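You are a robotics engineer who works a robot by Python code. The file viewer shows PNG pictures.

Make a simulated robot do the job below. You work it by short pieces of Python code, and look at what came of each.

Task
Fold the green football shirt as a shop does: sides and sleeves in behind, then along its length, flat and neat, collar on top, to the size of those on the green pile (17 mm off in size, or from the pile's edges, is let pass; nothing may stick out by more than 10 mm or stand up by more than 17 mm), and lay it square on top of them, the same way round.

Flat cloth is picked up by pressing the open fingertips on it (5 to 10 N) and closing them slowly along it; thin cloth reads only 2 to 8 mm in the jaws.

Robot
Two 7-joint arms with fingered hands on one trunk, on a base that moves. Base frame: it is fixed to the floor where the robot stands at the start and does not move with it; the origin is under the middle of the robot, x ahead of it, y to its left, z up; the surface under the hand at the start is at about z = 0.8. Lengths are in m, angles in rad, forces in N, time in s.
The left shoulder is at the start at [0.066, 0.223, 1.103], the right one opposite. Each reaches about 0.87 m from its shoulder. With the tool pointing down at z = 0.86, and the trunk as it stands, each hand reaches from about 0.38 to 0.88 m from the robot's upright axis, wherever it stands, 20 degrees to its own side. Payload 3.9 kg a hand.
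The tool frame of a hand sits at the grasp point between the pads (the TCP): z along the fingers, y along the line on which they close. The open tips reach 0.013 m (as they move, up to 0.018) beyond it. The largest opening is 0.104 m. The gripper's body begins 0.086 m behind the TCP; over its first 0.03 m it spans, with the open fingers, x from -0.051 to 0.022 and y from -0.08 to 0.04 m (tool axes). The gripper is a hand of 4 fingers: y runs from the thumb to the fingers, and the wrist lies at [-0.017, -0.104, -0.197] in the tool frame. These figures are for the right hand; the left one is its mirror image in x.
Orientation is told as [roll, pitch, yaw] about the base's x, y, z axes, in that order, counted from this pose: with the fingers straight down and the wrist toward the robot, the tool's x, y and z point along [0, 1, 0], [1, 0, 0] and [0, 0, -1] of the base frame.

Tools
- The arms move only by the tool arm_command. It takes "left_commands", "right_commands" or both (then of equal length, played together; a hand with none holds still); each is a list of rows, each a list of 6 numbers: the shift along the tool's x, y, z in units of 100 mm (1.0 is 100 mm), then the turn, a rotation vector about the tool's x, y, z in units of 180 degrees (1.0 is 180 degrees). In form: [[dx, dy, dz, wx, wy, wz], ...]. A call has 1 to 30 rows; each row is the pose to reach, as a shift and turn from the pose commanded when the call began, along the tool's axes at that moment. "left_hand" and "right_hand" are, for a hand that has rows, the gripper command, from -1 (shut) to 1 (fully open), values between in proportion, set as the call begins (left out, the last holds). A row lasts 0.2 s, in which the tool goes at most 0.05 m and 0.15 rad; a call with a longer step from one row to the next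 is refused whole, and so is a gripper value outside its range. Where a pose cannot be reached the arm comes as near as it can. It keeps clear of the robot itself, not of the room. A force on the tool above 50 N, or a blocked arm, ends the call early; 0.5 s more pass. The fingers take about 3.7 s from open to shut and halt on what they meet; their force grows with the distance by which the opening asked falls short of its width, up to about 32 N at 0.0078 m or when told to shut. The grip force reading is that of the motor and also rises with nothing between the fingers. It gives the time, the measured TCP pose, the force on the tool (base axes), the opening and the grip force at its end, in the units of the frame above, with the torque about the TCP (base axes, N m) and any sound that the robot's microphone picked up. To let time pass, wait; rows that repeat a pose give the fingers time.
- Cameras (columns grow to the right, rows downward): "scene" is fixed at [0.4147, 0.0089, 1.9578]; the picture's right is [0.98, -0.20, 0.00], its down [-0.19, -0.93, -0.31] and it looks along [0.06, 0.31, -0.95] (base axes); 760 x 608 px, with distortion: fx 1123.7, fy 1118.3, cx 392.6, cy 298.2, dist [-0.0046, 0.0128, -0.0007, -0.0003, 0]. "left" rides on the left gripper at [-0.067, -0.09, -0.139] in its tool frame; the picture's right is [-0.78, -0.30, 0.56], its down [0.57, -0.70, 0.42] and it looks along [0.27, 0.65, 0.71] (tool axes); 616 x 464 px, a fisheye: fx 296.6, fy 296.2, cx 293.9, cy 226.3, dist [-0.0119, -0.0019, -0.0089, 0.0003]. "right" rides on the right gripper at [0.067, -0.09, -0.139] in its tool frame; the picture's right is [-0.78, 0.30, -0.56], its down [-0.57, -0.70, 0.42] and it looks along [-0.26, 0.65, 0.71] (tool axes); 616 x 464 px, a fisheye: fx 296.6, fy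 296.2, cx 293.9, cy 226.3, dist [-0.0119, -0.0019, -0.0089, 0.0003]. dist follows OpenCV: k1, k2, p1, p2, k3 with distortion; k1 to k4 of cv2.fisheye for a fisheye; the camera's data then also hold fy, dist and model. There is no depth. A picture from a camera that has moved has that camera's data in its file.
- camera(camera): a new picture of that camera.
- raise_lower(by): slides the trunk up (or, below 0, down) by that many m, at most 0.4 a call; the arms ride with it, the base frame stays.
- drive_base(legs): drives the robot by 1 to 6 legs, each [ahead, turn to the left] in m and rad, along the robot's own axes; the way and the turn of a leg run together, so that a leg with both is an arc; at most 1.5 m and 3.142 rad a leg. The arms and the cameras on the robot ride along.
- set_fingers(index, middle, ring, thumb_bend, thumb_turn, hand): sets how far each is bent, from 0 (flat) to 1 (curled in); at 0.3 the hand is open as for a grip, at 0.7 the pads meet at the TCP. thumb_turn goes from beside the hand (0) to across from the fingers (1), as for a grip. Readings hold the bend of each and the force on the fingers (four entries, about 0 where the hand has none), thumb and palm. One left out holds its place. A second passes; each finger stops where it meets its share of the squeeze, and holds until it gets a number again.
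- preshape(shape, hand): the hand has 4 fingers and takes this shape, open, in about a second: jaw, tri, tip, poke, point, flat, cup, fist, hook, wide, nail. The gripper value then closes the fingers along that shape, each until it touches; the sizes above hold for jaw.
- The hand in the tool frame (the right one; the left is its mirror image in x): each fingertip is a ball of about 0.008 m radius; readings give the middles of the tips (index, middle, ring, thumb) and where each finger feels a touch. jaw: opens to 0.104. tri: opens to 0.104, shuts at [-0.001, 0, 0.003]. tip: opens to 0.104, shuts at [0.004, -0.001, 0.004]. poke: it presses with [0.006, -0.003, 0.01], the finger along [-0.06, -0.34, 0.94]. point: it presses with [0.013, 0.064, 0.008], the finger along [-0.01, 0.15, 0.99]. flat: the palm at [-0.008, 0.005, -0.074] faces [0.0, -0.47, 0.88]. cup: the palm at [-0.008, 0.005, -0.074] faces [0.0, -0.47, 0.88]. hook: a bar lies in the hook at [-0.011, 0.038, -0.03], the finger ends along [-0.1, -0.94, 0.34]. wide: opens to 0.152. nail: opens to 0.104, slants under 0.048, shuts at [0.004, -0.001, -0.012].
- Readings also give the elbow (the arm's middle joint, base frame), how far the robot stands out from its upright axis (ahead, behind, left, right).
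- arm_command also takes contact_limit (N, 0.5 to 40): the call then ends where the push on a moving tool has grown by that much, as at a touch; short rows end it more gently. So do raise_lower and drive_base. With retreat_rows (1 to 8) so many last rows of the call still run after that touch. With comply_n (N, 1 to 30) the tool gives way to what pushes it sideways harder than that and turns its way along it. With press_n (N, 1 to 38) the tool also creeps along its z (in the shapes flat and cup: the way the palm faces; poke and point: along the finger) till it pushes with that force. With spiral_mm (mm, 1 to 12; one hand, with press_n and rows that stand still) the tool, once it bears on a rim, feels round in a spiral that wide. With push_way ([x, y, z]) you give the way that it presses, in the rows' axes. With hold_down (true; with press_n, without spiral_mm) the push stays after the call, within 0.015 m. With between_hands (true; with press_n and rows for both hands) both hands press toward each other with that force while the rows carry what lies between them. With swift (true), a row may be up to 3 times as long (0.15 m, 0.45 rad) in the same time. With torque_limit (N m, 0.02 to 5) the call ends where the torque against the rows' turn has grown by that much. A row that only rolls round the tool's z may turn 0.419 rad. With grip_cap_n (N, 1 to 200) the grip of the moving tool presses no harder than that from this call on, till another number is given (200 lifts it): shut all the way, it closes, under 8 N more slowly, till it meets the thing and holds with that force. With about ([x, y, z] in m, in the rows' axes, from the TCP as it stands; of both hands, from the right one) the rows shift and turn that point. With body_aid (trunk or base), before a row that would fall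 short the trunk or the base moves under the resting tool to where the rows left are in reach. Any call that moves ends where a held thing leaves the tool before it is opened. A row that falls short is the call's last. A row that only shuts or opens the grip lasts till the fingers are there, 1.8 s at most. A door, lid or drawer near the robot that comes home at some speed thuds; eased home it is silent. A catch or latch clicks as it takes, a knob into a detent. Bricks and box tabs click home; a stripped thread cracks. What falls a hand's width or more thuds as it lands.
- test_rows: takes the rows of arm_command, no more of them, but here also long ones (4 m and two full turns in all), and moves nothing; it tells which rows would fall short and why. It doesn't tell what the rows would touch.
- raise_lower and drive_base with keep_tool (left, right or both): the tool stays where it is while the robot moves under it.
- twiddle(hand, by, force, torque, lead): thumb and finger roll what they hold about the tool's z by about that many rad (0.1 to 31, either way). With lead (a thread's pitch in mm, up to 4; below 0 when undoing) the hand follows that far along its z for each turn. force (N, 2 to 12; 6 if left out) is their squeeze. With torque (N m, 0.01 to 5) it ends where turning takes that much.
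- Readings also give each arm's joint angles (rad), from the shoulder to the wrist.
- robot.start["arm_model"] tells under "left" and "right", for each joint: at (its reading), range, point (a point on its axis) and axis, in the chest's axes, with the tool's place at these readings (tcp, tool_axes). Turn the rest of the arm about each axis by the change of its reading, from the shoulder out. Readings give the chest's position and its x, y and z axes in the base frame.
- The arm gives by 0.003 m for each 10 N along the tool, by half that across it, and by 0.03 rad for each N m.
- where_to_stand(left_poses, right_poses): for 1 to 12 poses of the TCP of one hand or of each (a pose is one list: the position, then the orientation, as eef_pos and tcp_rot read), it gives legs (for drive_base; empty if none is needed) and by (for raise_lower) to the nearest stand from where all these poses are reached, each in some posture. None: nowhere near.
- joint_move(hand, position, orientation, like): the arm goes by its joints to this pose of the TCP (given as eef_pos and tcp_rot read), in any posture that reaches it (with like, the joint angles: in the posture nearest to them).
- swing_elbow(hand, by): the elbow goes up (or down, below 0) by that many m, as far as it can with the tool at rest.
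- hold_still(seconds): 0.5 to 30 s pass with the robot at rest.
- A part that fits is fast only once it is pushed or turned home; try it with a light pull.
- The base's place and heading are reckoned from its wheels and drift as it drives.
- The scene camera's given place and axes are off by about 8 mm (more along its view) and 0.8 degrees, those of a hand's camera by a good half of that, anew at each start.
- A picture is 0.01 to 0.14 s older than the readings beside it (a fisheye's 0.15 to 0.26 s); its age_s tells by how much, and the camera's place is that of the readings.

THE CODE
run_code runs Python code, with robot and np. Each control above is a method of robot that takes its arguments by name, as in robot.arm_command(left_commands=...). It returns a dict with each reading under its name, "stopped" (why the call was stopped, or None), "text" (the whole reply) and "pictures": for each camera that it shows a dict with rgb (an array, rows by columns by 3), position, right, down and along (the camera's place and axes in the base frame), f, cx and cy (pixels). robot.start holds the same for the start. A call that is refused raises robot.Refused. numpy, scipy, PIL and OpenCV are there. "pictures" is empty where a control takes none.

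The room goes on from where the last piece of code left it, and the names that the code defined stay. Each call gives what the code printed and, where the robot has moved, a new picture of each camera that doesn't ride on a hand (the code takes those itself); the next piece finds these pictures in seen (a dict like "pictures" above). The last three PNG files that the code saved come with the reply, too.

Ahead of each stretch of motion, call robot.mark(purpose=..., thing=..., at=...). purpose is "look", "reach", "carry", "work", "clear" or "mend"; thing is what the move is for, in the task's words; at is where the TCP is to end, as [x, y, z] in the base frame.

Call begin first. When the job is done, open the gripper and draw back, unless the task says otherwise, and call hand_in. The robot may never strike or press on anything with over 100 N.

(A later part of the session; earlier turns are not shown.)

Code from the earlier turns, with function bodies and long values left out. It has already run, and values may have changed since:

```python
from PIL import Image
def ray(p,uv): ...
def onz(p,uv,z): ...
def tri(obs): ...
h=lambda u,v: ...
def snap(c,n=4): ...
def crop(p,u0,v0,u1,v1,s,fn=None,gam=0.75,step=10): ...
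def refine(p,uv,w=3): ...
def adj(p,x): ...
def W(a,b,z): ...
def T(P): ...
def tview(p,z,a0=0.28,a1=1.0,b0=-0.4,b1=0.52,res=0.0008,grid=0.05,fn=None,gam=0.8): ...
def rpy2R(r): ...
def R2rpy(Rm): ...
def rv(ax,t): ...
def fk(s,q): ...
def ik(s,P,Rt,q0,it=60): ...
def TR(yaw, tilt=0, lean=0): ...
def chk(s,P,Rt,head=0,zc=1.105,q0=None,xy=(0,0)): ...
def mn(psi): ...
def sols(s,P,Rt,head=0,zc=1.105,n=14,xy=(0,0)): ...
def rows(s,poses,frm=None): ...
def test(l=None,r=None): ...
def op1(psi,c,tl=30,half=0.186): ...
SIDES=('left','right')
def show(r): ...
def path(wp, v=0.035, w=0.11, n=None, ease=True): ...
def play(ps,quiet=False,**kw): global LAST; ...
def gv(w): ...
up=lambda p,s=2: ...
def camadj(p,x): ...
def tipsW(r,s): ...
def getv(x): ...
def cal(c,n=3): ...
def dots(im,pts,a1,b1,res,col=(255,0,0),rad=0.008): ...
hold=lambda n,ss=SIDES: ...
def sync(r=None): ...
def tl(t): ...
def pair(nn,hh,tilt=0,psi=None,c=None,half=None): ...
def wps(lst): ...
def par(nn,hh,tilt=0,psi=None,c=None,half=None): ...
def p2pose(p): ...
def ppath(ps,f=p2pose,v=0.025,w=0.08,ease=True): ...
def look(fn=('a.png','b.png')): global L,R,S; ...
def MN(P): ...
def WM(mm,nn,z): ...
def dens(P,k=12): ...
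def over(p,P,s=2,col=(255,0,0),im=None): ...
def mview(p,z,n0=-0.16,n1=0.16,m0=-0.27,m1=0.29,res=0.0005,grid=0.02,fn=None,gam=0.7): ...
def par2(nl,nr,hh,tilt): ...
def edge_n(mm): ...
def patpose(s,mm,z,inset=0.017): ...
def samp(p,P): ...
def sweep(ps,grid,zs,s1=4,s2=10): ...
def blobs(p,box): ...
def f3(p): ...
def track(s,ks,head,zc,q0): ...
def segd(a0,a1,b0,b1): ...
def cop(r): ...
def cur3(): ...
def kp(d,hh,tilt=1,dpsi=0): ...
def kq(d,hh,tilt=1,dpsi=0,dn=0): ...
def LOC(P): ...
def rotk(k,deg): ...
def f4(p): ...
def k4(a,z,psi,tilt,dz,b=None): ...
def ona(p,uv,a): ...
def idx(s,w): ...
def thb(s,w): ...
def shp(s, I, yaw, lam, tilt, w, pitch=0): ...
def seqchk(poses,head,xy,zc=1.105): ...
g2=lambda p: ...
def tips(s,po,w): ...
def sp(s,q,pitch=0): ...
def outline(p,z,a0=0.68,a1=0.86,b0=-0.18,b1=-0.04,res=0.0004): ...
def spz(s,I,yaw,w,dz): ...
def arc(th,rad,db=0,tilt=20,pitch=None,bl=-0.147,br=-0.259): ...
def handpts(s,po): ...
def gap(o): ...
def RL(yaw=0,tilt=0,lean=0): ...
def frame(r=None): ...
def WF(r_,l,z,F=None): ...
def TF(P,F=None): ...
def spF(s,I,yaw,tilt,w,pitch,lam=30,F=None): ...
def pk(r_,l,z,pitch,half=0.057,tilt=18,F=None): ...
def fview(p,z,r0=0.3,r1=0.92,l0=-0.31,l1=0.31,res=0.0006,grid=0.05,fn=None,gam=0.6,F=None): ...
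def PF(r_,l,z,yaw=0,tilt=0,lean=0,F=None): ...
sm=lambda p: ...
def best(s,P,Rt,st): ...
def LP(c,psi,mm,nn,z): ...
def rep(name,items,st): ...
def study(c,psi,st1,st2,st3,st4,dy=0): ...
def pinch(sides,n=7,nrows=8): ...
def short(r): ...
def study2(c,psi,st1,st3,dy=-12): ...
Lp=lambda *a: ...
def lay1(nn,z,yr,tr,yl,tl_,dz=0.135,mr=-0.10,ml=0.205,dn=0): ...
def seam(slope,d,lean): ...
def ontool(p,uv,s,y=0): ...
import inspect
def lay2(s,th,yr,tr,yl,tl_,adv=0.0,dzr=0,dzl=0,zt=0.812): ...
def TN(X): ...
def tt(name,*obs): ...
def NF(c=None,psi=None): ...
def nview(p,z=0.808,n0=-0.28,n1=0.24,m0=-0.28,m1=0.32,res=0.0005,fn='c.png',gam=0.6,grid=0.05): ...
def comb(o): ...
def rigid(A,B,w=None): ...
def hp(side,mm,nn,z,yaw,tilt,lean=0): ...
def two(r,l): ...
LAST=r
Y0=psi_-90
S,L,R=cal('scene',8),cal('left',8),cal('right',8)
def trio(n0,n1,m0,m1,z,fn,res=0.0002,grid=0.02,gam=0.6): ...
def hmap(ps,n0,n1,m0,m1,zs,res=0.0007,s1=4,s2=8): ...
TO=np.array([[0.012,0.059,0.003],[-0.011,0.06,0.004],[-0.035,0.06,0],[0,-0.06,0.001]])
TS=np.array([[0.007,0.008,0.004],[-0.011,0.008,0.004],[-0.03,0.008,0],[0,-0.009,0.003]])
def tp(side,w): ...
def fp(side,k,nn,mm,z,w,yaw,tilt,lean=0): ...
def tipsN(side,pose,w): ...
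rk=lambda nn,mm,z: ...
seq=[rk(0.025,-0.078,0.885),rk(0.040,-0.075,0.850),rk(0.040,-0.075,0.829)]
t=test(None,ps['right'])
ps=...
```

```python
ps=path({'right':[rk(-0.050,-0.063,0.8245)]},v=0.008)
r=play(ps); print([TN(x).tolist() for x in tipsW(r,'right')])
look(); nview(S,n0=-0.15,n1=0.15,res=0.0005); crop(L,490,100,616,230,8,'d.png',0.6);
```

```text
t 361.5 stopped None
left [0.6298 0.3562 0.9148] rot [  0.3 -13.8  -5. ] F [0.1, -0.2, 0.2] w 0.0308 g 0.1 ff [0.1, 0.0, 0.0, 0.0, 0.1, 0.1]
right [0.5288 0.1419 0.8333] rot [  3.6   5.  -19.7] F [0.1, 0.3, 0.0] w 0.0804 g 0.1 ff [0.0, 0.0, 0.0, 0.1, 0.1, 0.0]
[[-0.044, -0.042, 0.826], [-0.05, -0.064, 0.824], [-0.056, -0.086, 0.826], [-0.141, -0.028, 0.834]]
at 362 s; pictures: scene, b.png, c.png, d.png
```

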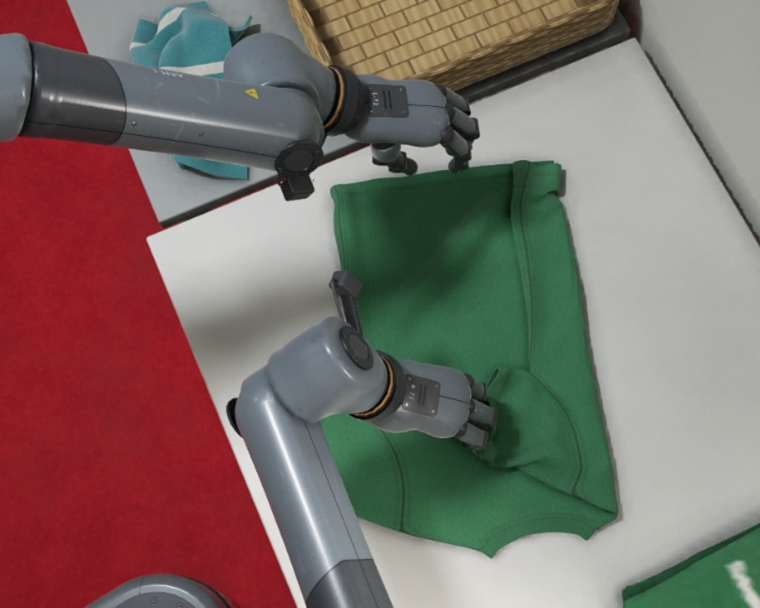

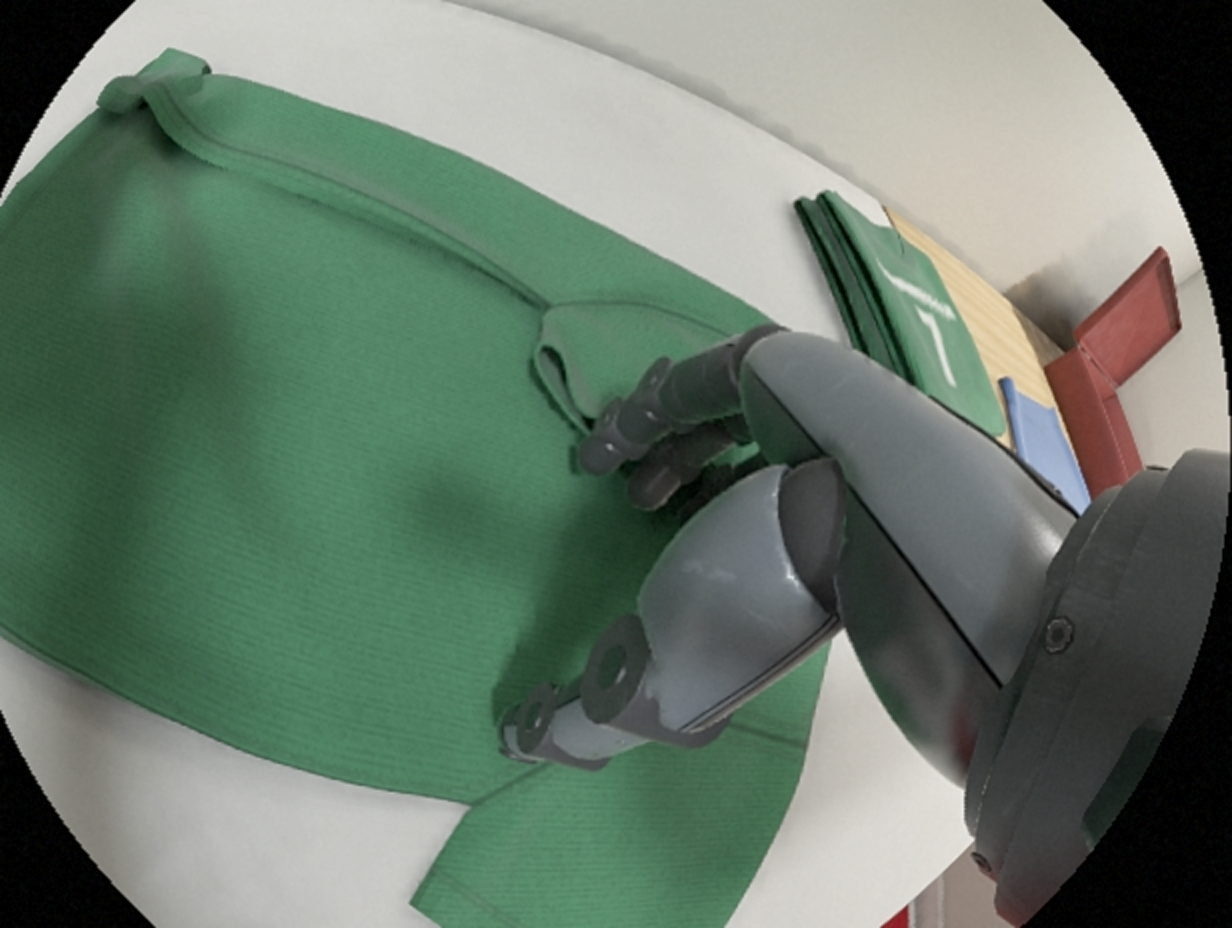

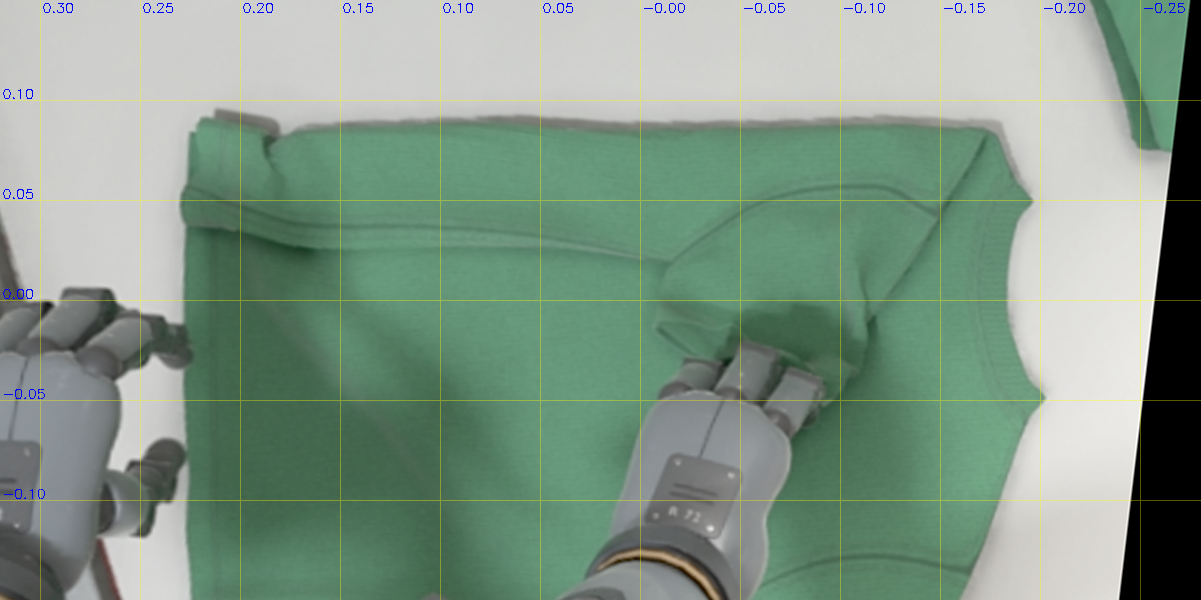

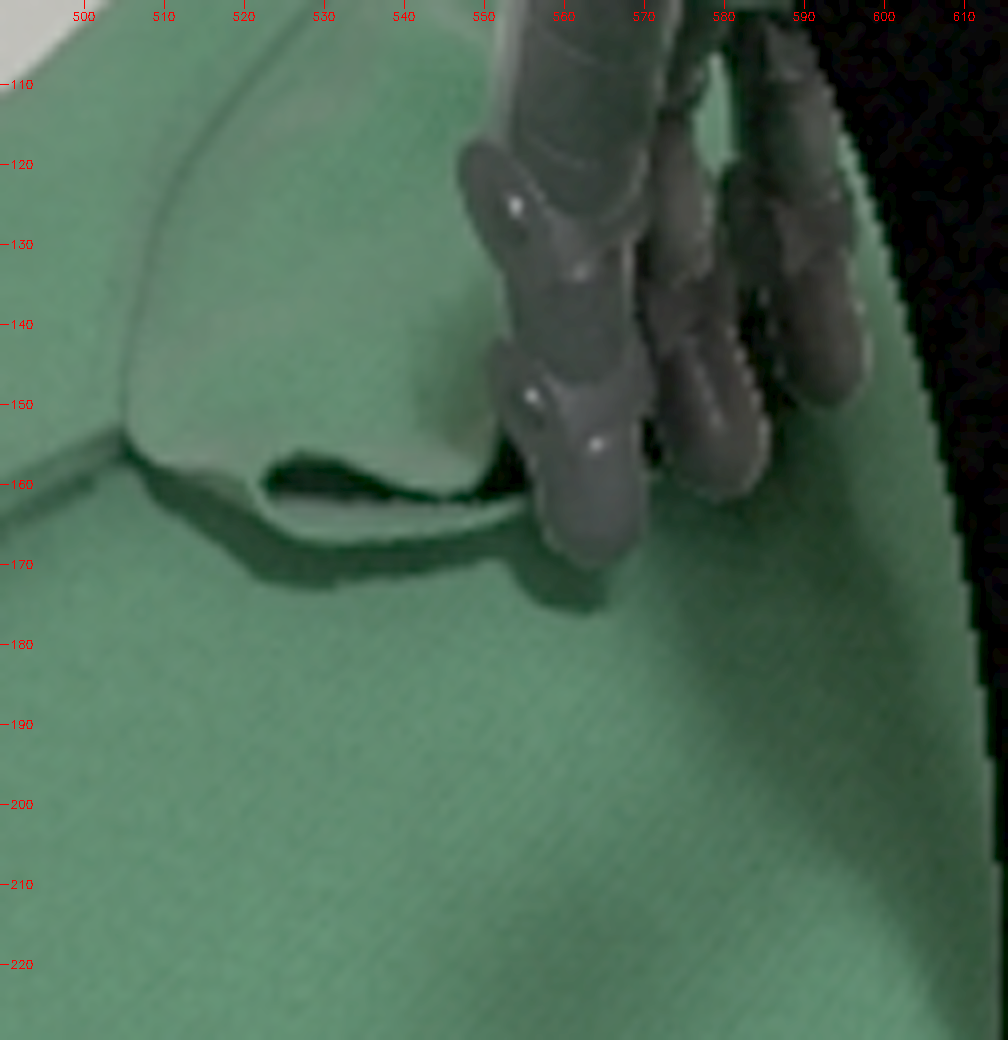

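```python
ps=path({'right':[rk(-0.090,-0.070,0.8235),rk(-0.11,-0.072,0.84),hp('right',-0.095,-0.190,0.895,0,0)]},v=0.012)
t=test(None,ps['right']);print(len(ps['right']),t[:200])
if t.startswith('every'):
    r=play(ps); short(r)
    look(); nview(S,n0=-0.15,n1=0.15,res=0.0005); crop(L,490,80,616,210,8,'d.png',0.6);
```

```text
15 every row is in reach
right fingertips at the last pose, as now bent (base frame): [[0.432, 0.215, 0.889], [0.431, 0.193, 0.889], [0.429, 0.17, 0.892], [0.335, 0.212, 0.89]]
t 365.5 stopped None
left [0.6298 0.356  0.9147] rot [  0.3 -13.8  -5. ] F [0.1, -0.4, 0.2] w 0.0308 g 0.1 ff [0.0, 0.1, 0.0, 0.0, 0.1, 0.0]
right [0.4202 0.1191 0.8932] rot [-0.1  0.  -4.9] F [0.1, 0.3, -0.1] w 0.0804 g 0.0 ff [0.1, 0.1, 0.1, 0.1, 0.0, 0.0]
[] None
at 366 s; pictures: scene, b.png, c.png, d.png
```

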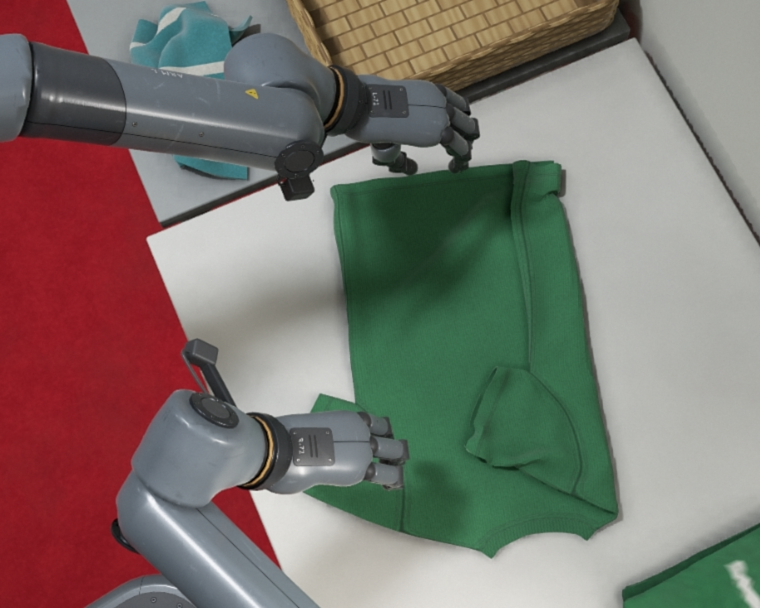

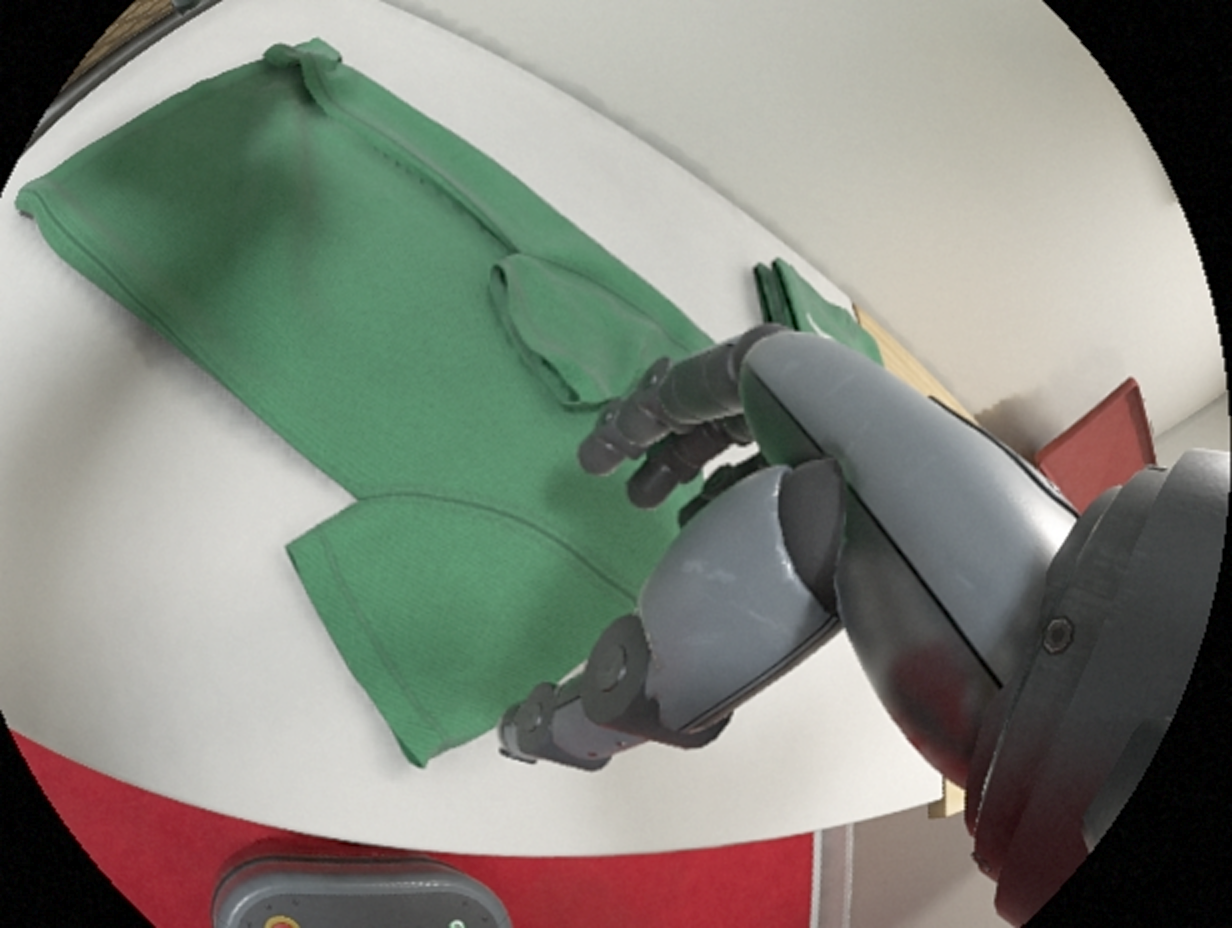

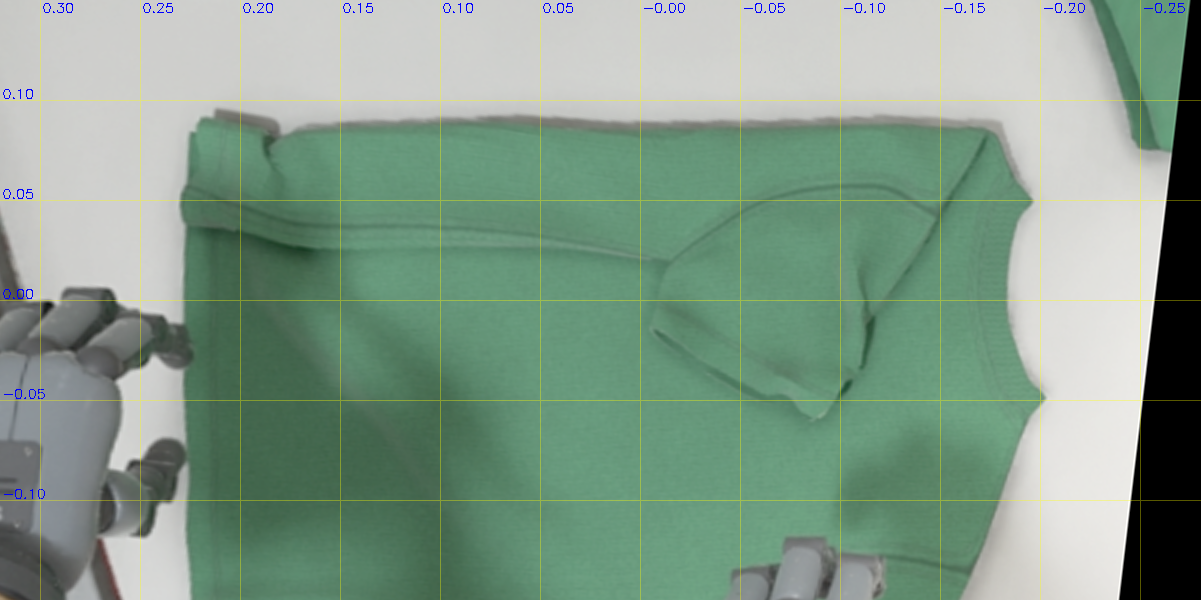

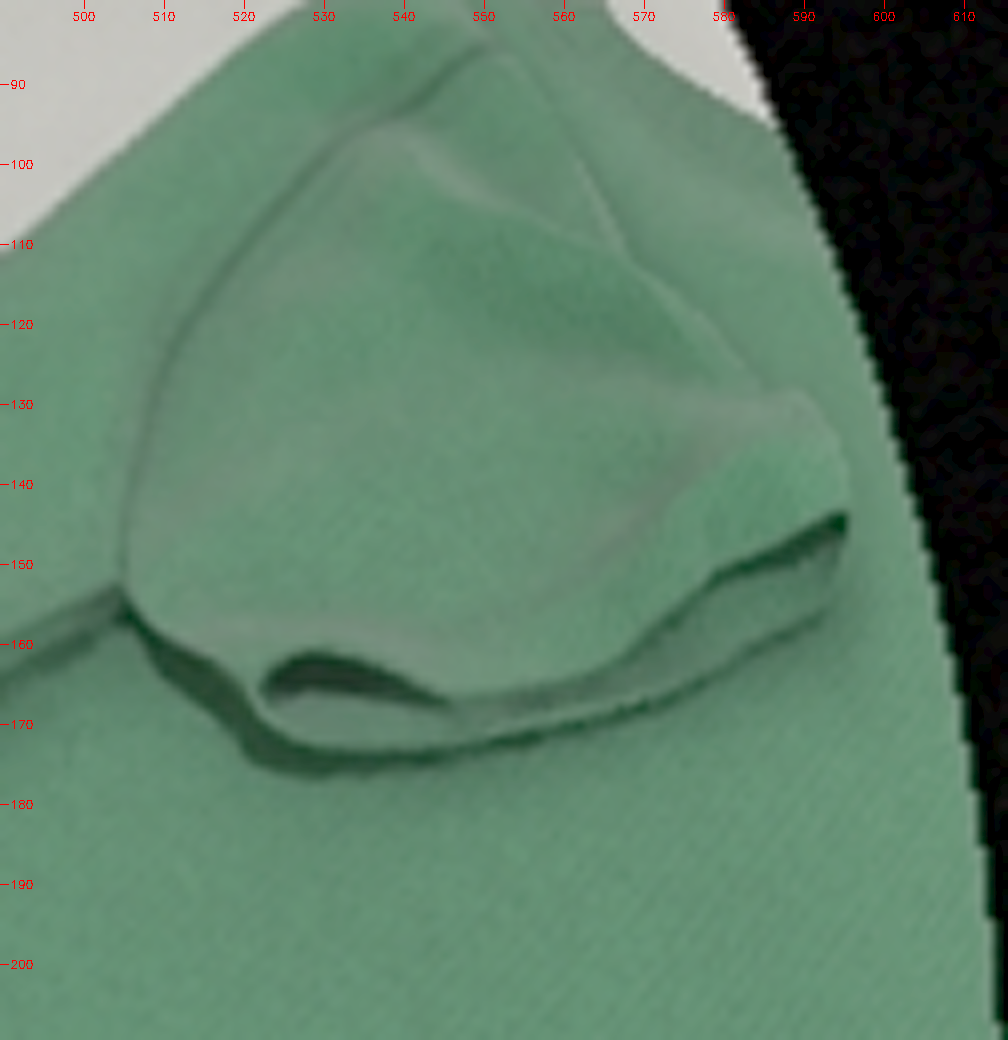

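```python
a=crop(S,315,165,385,325,6,None,0.6); b=crop(R,0,75,110,195,8,None,0.6)
Image.fromarray(np.hstack([a,b])).save('d.png')
nview(S,n0=-0.28,n1=0.12); nview(R,z=0.806,n0=-0.28,n1=-0.05,m0=-0.2,m1=0.28,fn='e.png')
for yw in (-30,-20,-10):
    print(yw,test([hp('left',0.205,-0.148,0.817,0,0)],[hp('right',-0.075,-0.218,0.817,yw,0)])[:230].split('left fingertips')[0])
for tl in (-15,-25):
    print(tl,test([hp('left',0.205,-0.05,0.838,0,tl)],[hp('right',-0.075,0.015,0.845,25,tl)])[:230].split('left fingertips')[0])
```

```text
-30 every row is in reach

-20 every row is in reach

-10 every row is in reach

-15 every row is in reach

-25 every row is in reach
at 366 s; pictures: scene, d.png, c.png, e.png
```

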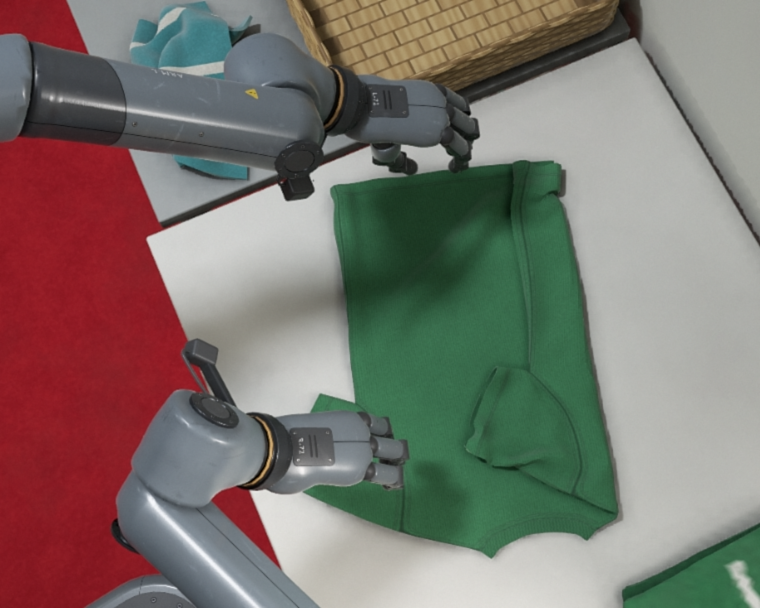

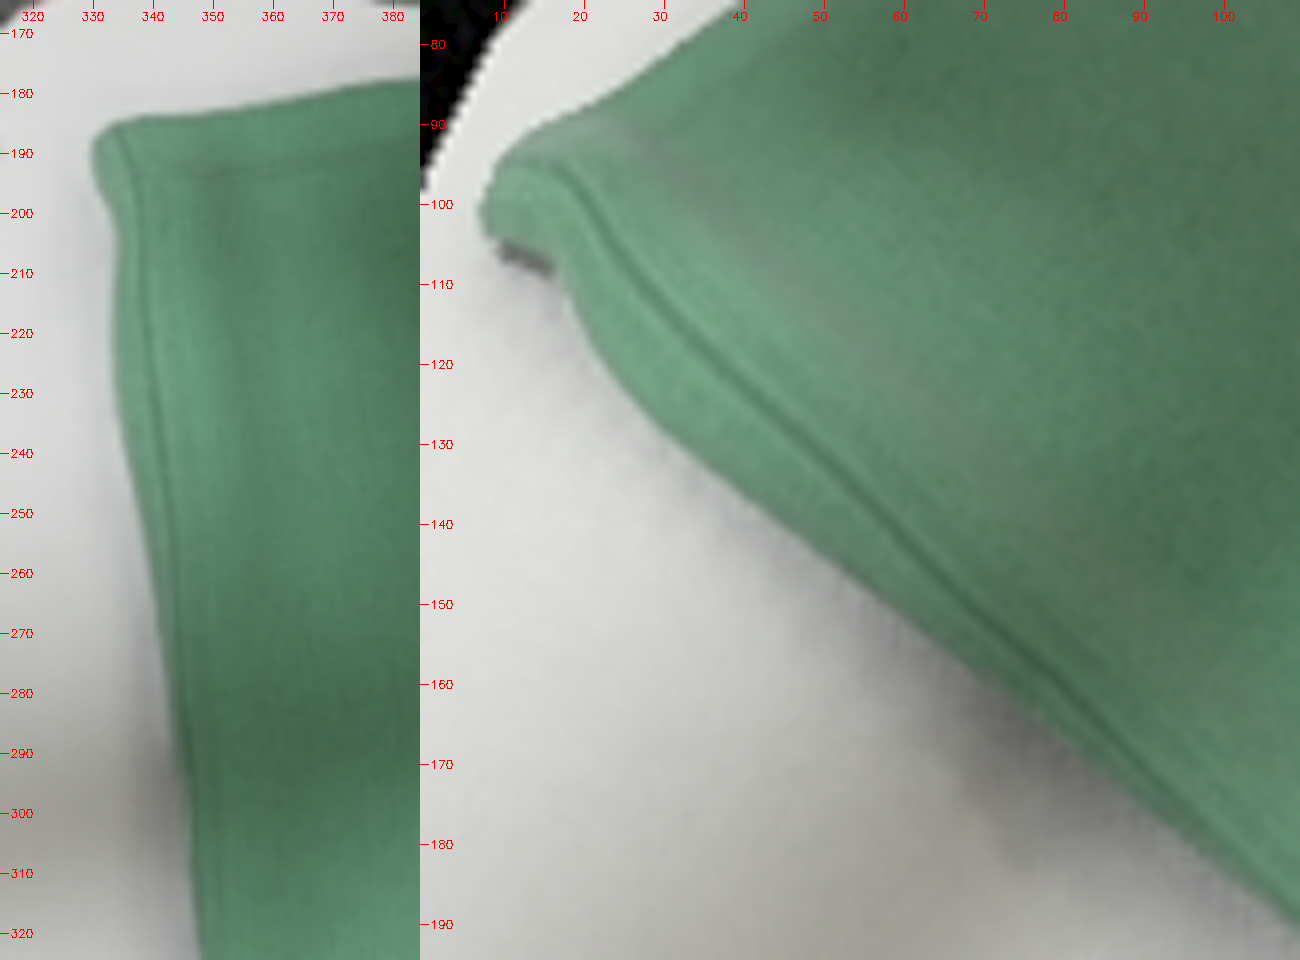

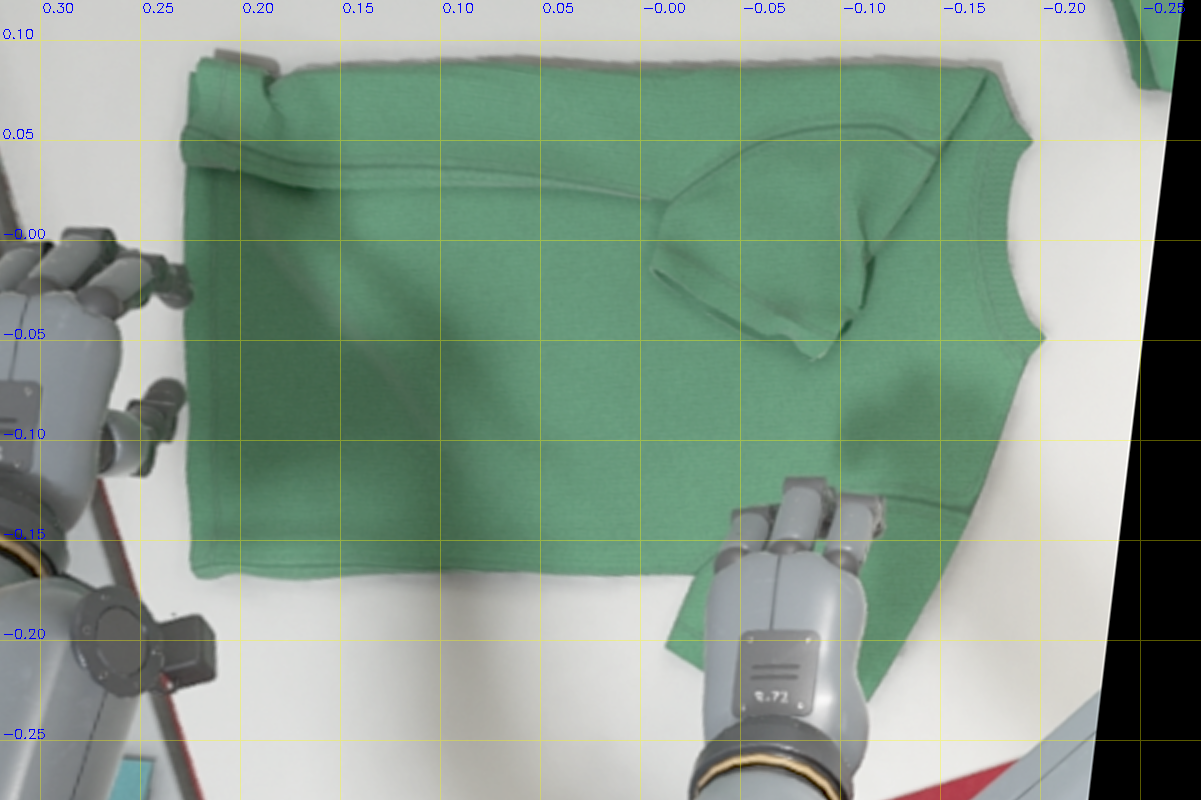

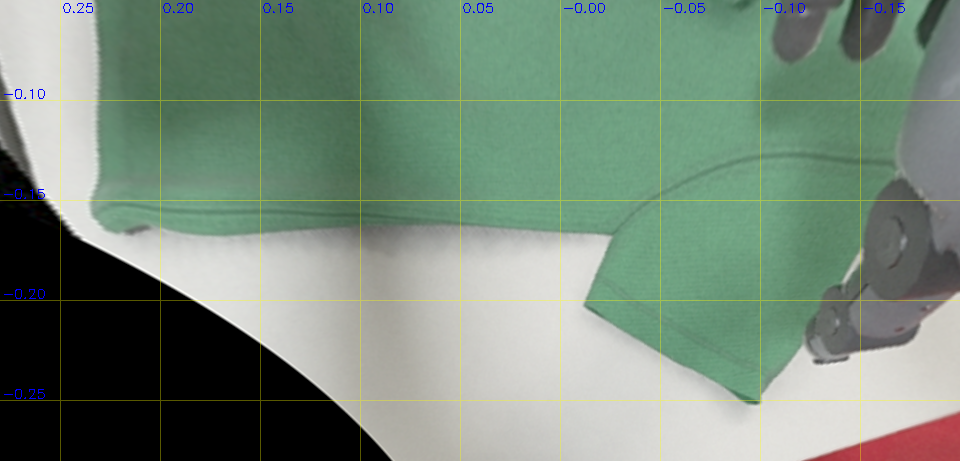

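```python
seq=[two((-0.079,-0.215,0.858,-22,0),(0.205,-0.145,0.860,0,1)),two((-0.077,-0.217,0.820,-25,0),(0.206,-0.148,0.820,0,0))]
robot.mark(purpose='reach',thing='green football shirt',at=list(seq[-1]['right'][0]))
ps=path(wps(seq),v=0.016,w=0.09)
t=test(ps['left'],ps['right']);print(len(ps['left']),t[:200])
if t.startswith('every'):
    r=play(ps,left_hand=gv(0.038),right_hand=gv(0.036)); short(r)
    print(r['right_elbow'],r['left_elbow'])
    for s in SIDES: print(s,[TN(x).tolist() for x in tipsW(r,s)])
    look()
```

```text
12 every row is in reach
left fingertips at the last pose, as now bent (base frame): [[0.473, 0.494, 0.816], [0.474, 0.514, 0.816], [0.476, 0.534, 0.82], [0.427, 0.507, 0.817]]
right fingertips at the la
t 368.2 stopped None
left [0.5501 0.3955 0.8202] rot [-0.1  0.  -5. ] F [-0.1, -0.1, 0.3] w 0.0378 g 0.1 ff [0.0, 0.0, 0.0, 0.0, 0.1, 0.0]
right [0.4    0.1445 0.8186] rot [ -0.5  -0.2 -29.8] F [-0.1, 0.3, 0.1] w 0.0357 g 0.1 ff [0.1, 0.0, 0.0, 0.0, 0.0, 0.1]
[] None
[0.375, -0.047, 1.1239] [0.1051, 0.4519, 1.2549]
left [[-0.12, 0.198, 0.816], [-0.122, 0.218, 0.816], [-0.121, 0.238, 0.819], [-0.177, 0.207, 0.817]]
right [[-0.19, -0.078, 0.815], [-0.197, -0.098, 0.815], [-0.206, -0.117, 0.818], [-0.241, -0.065, 0.815]]
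at 368 s; pictures: scene, a.png, b.png
```

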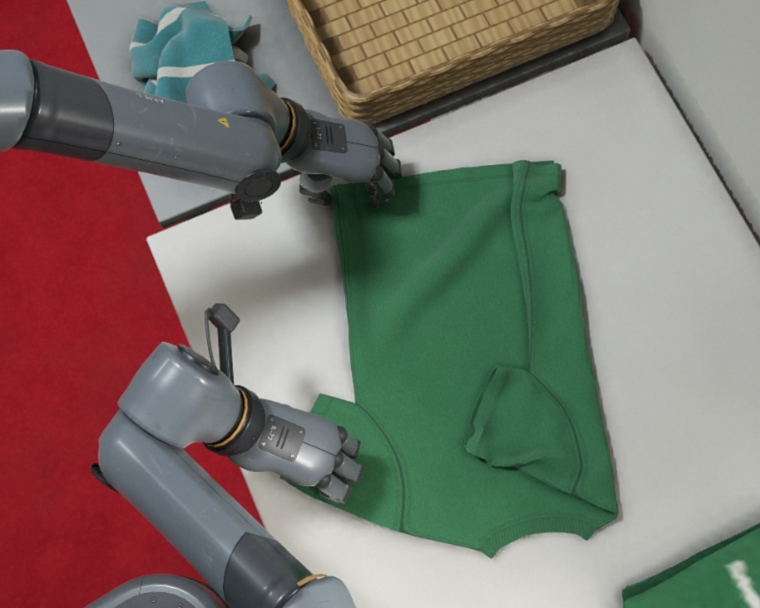

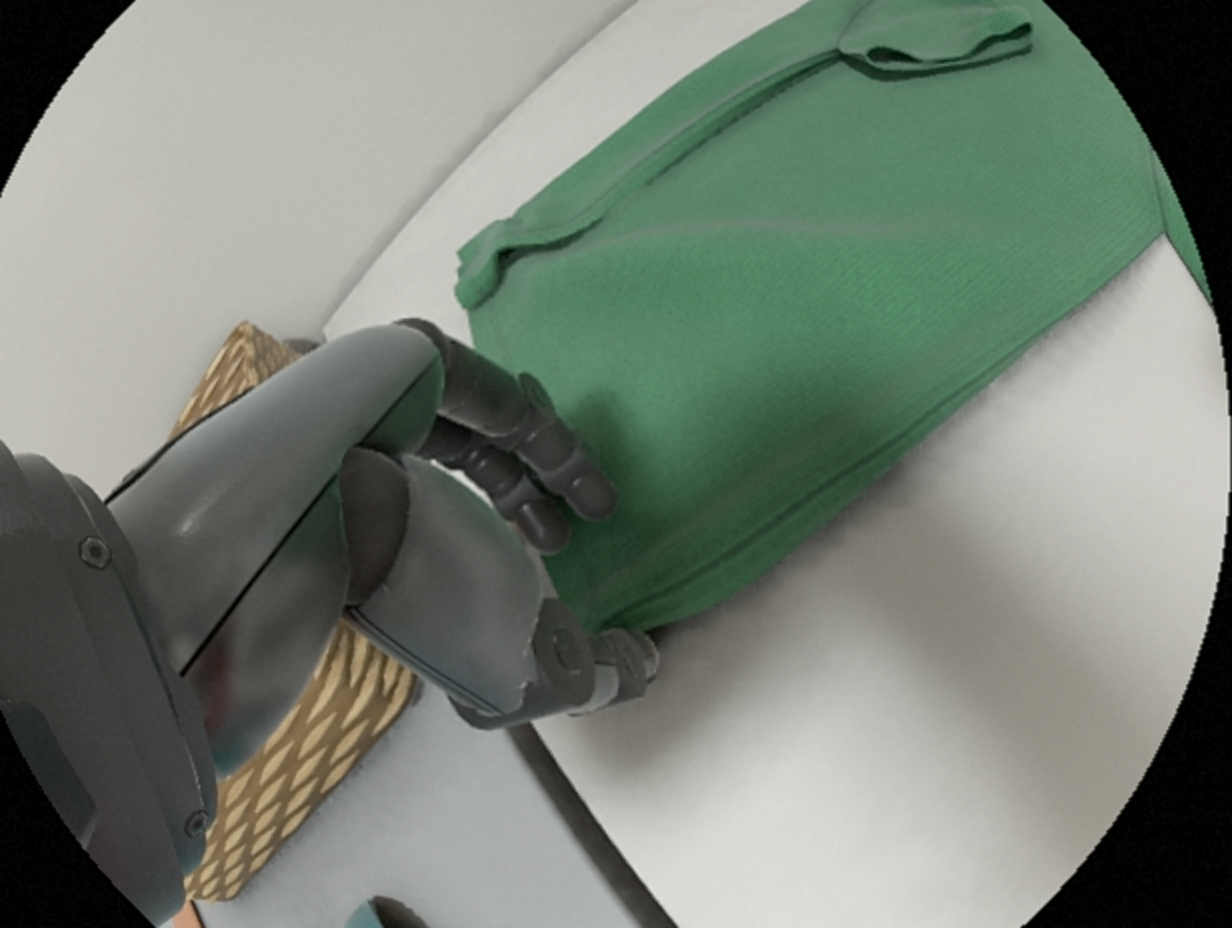

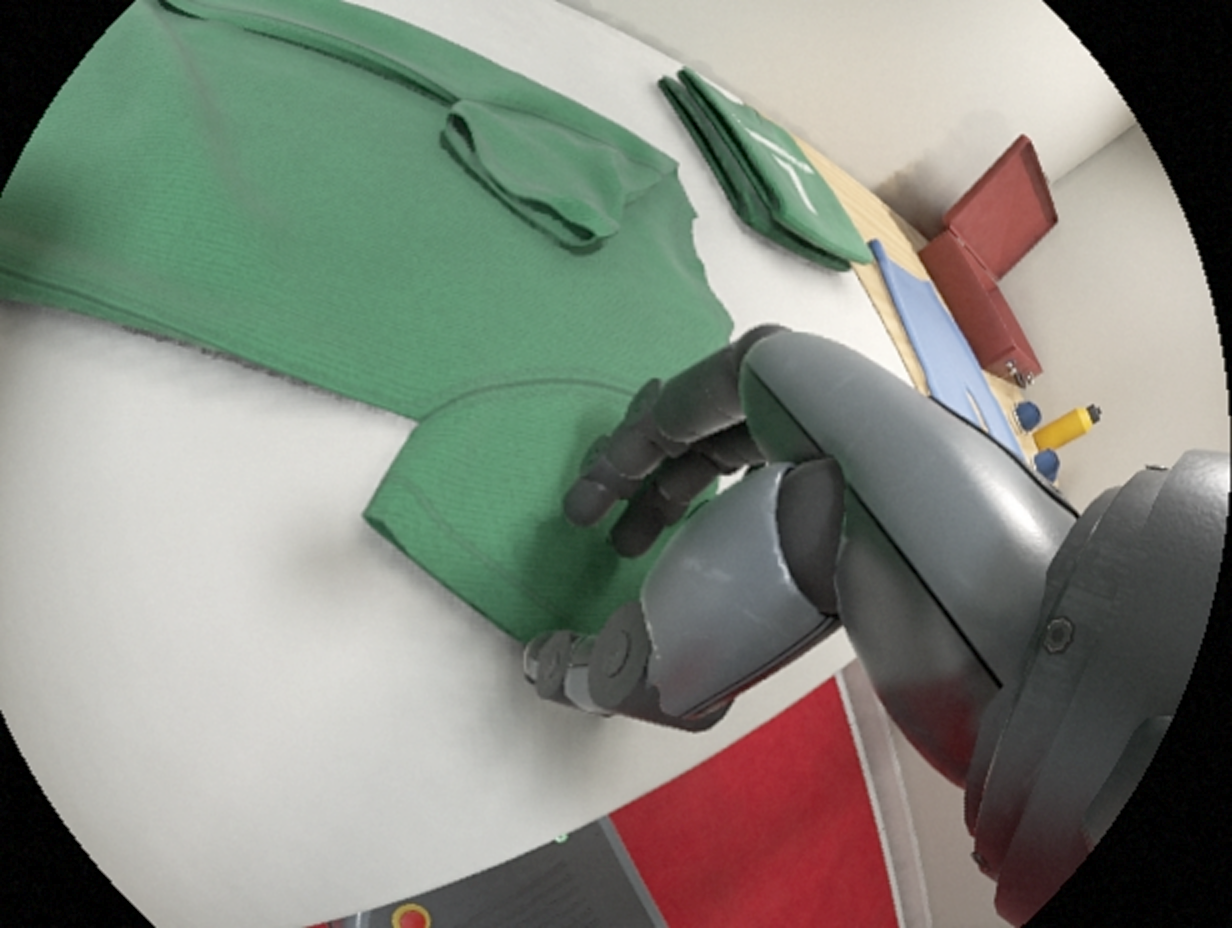

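```python
r=pinch(['left','right'],nrows=9); LAST=r; show(r)
look(); nview(S,n0=-0.28,n1=0.12);
```

```text
pressed [(array([0.635 , 0.3398, 0.8161]), [0.1, 0.3, 5.7]), (array([0.4511, 0.1119, 0.8156]), [0.1, 0.5, 6.9])] None
closed [(array([0.635 , 0.339 , 0.8168]), [-0.6, -0.8, 7.6], 0.0), (array([0.4506, 0.1118, 0.8158]), [0.7, 1.0, 7.3], 0.0)] None
t 373.5 stopped None
left [0.5507 0.394  0.8168] rot [ 0.2 -0.1 -5.1] F [-0.6, -0.8, 7.6] w 0.0 g 32.6 ff [0.0, 0.1, 0.0, 0.0, 0.0, 0.0]
right [0.3994 0.1435 0.8158] rot [  0.   -0.3 -29.8] F [0.7, 1.0, 7.3] w 0.0 g 31.5 ff [0.0, 0.0, 0.0, 0.0, 0.3, 0.0]
at 374 s; pictures: scene, a.png, b.png, c.png
```

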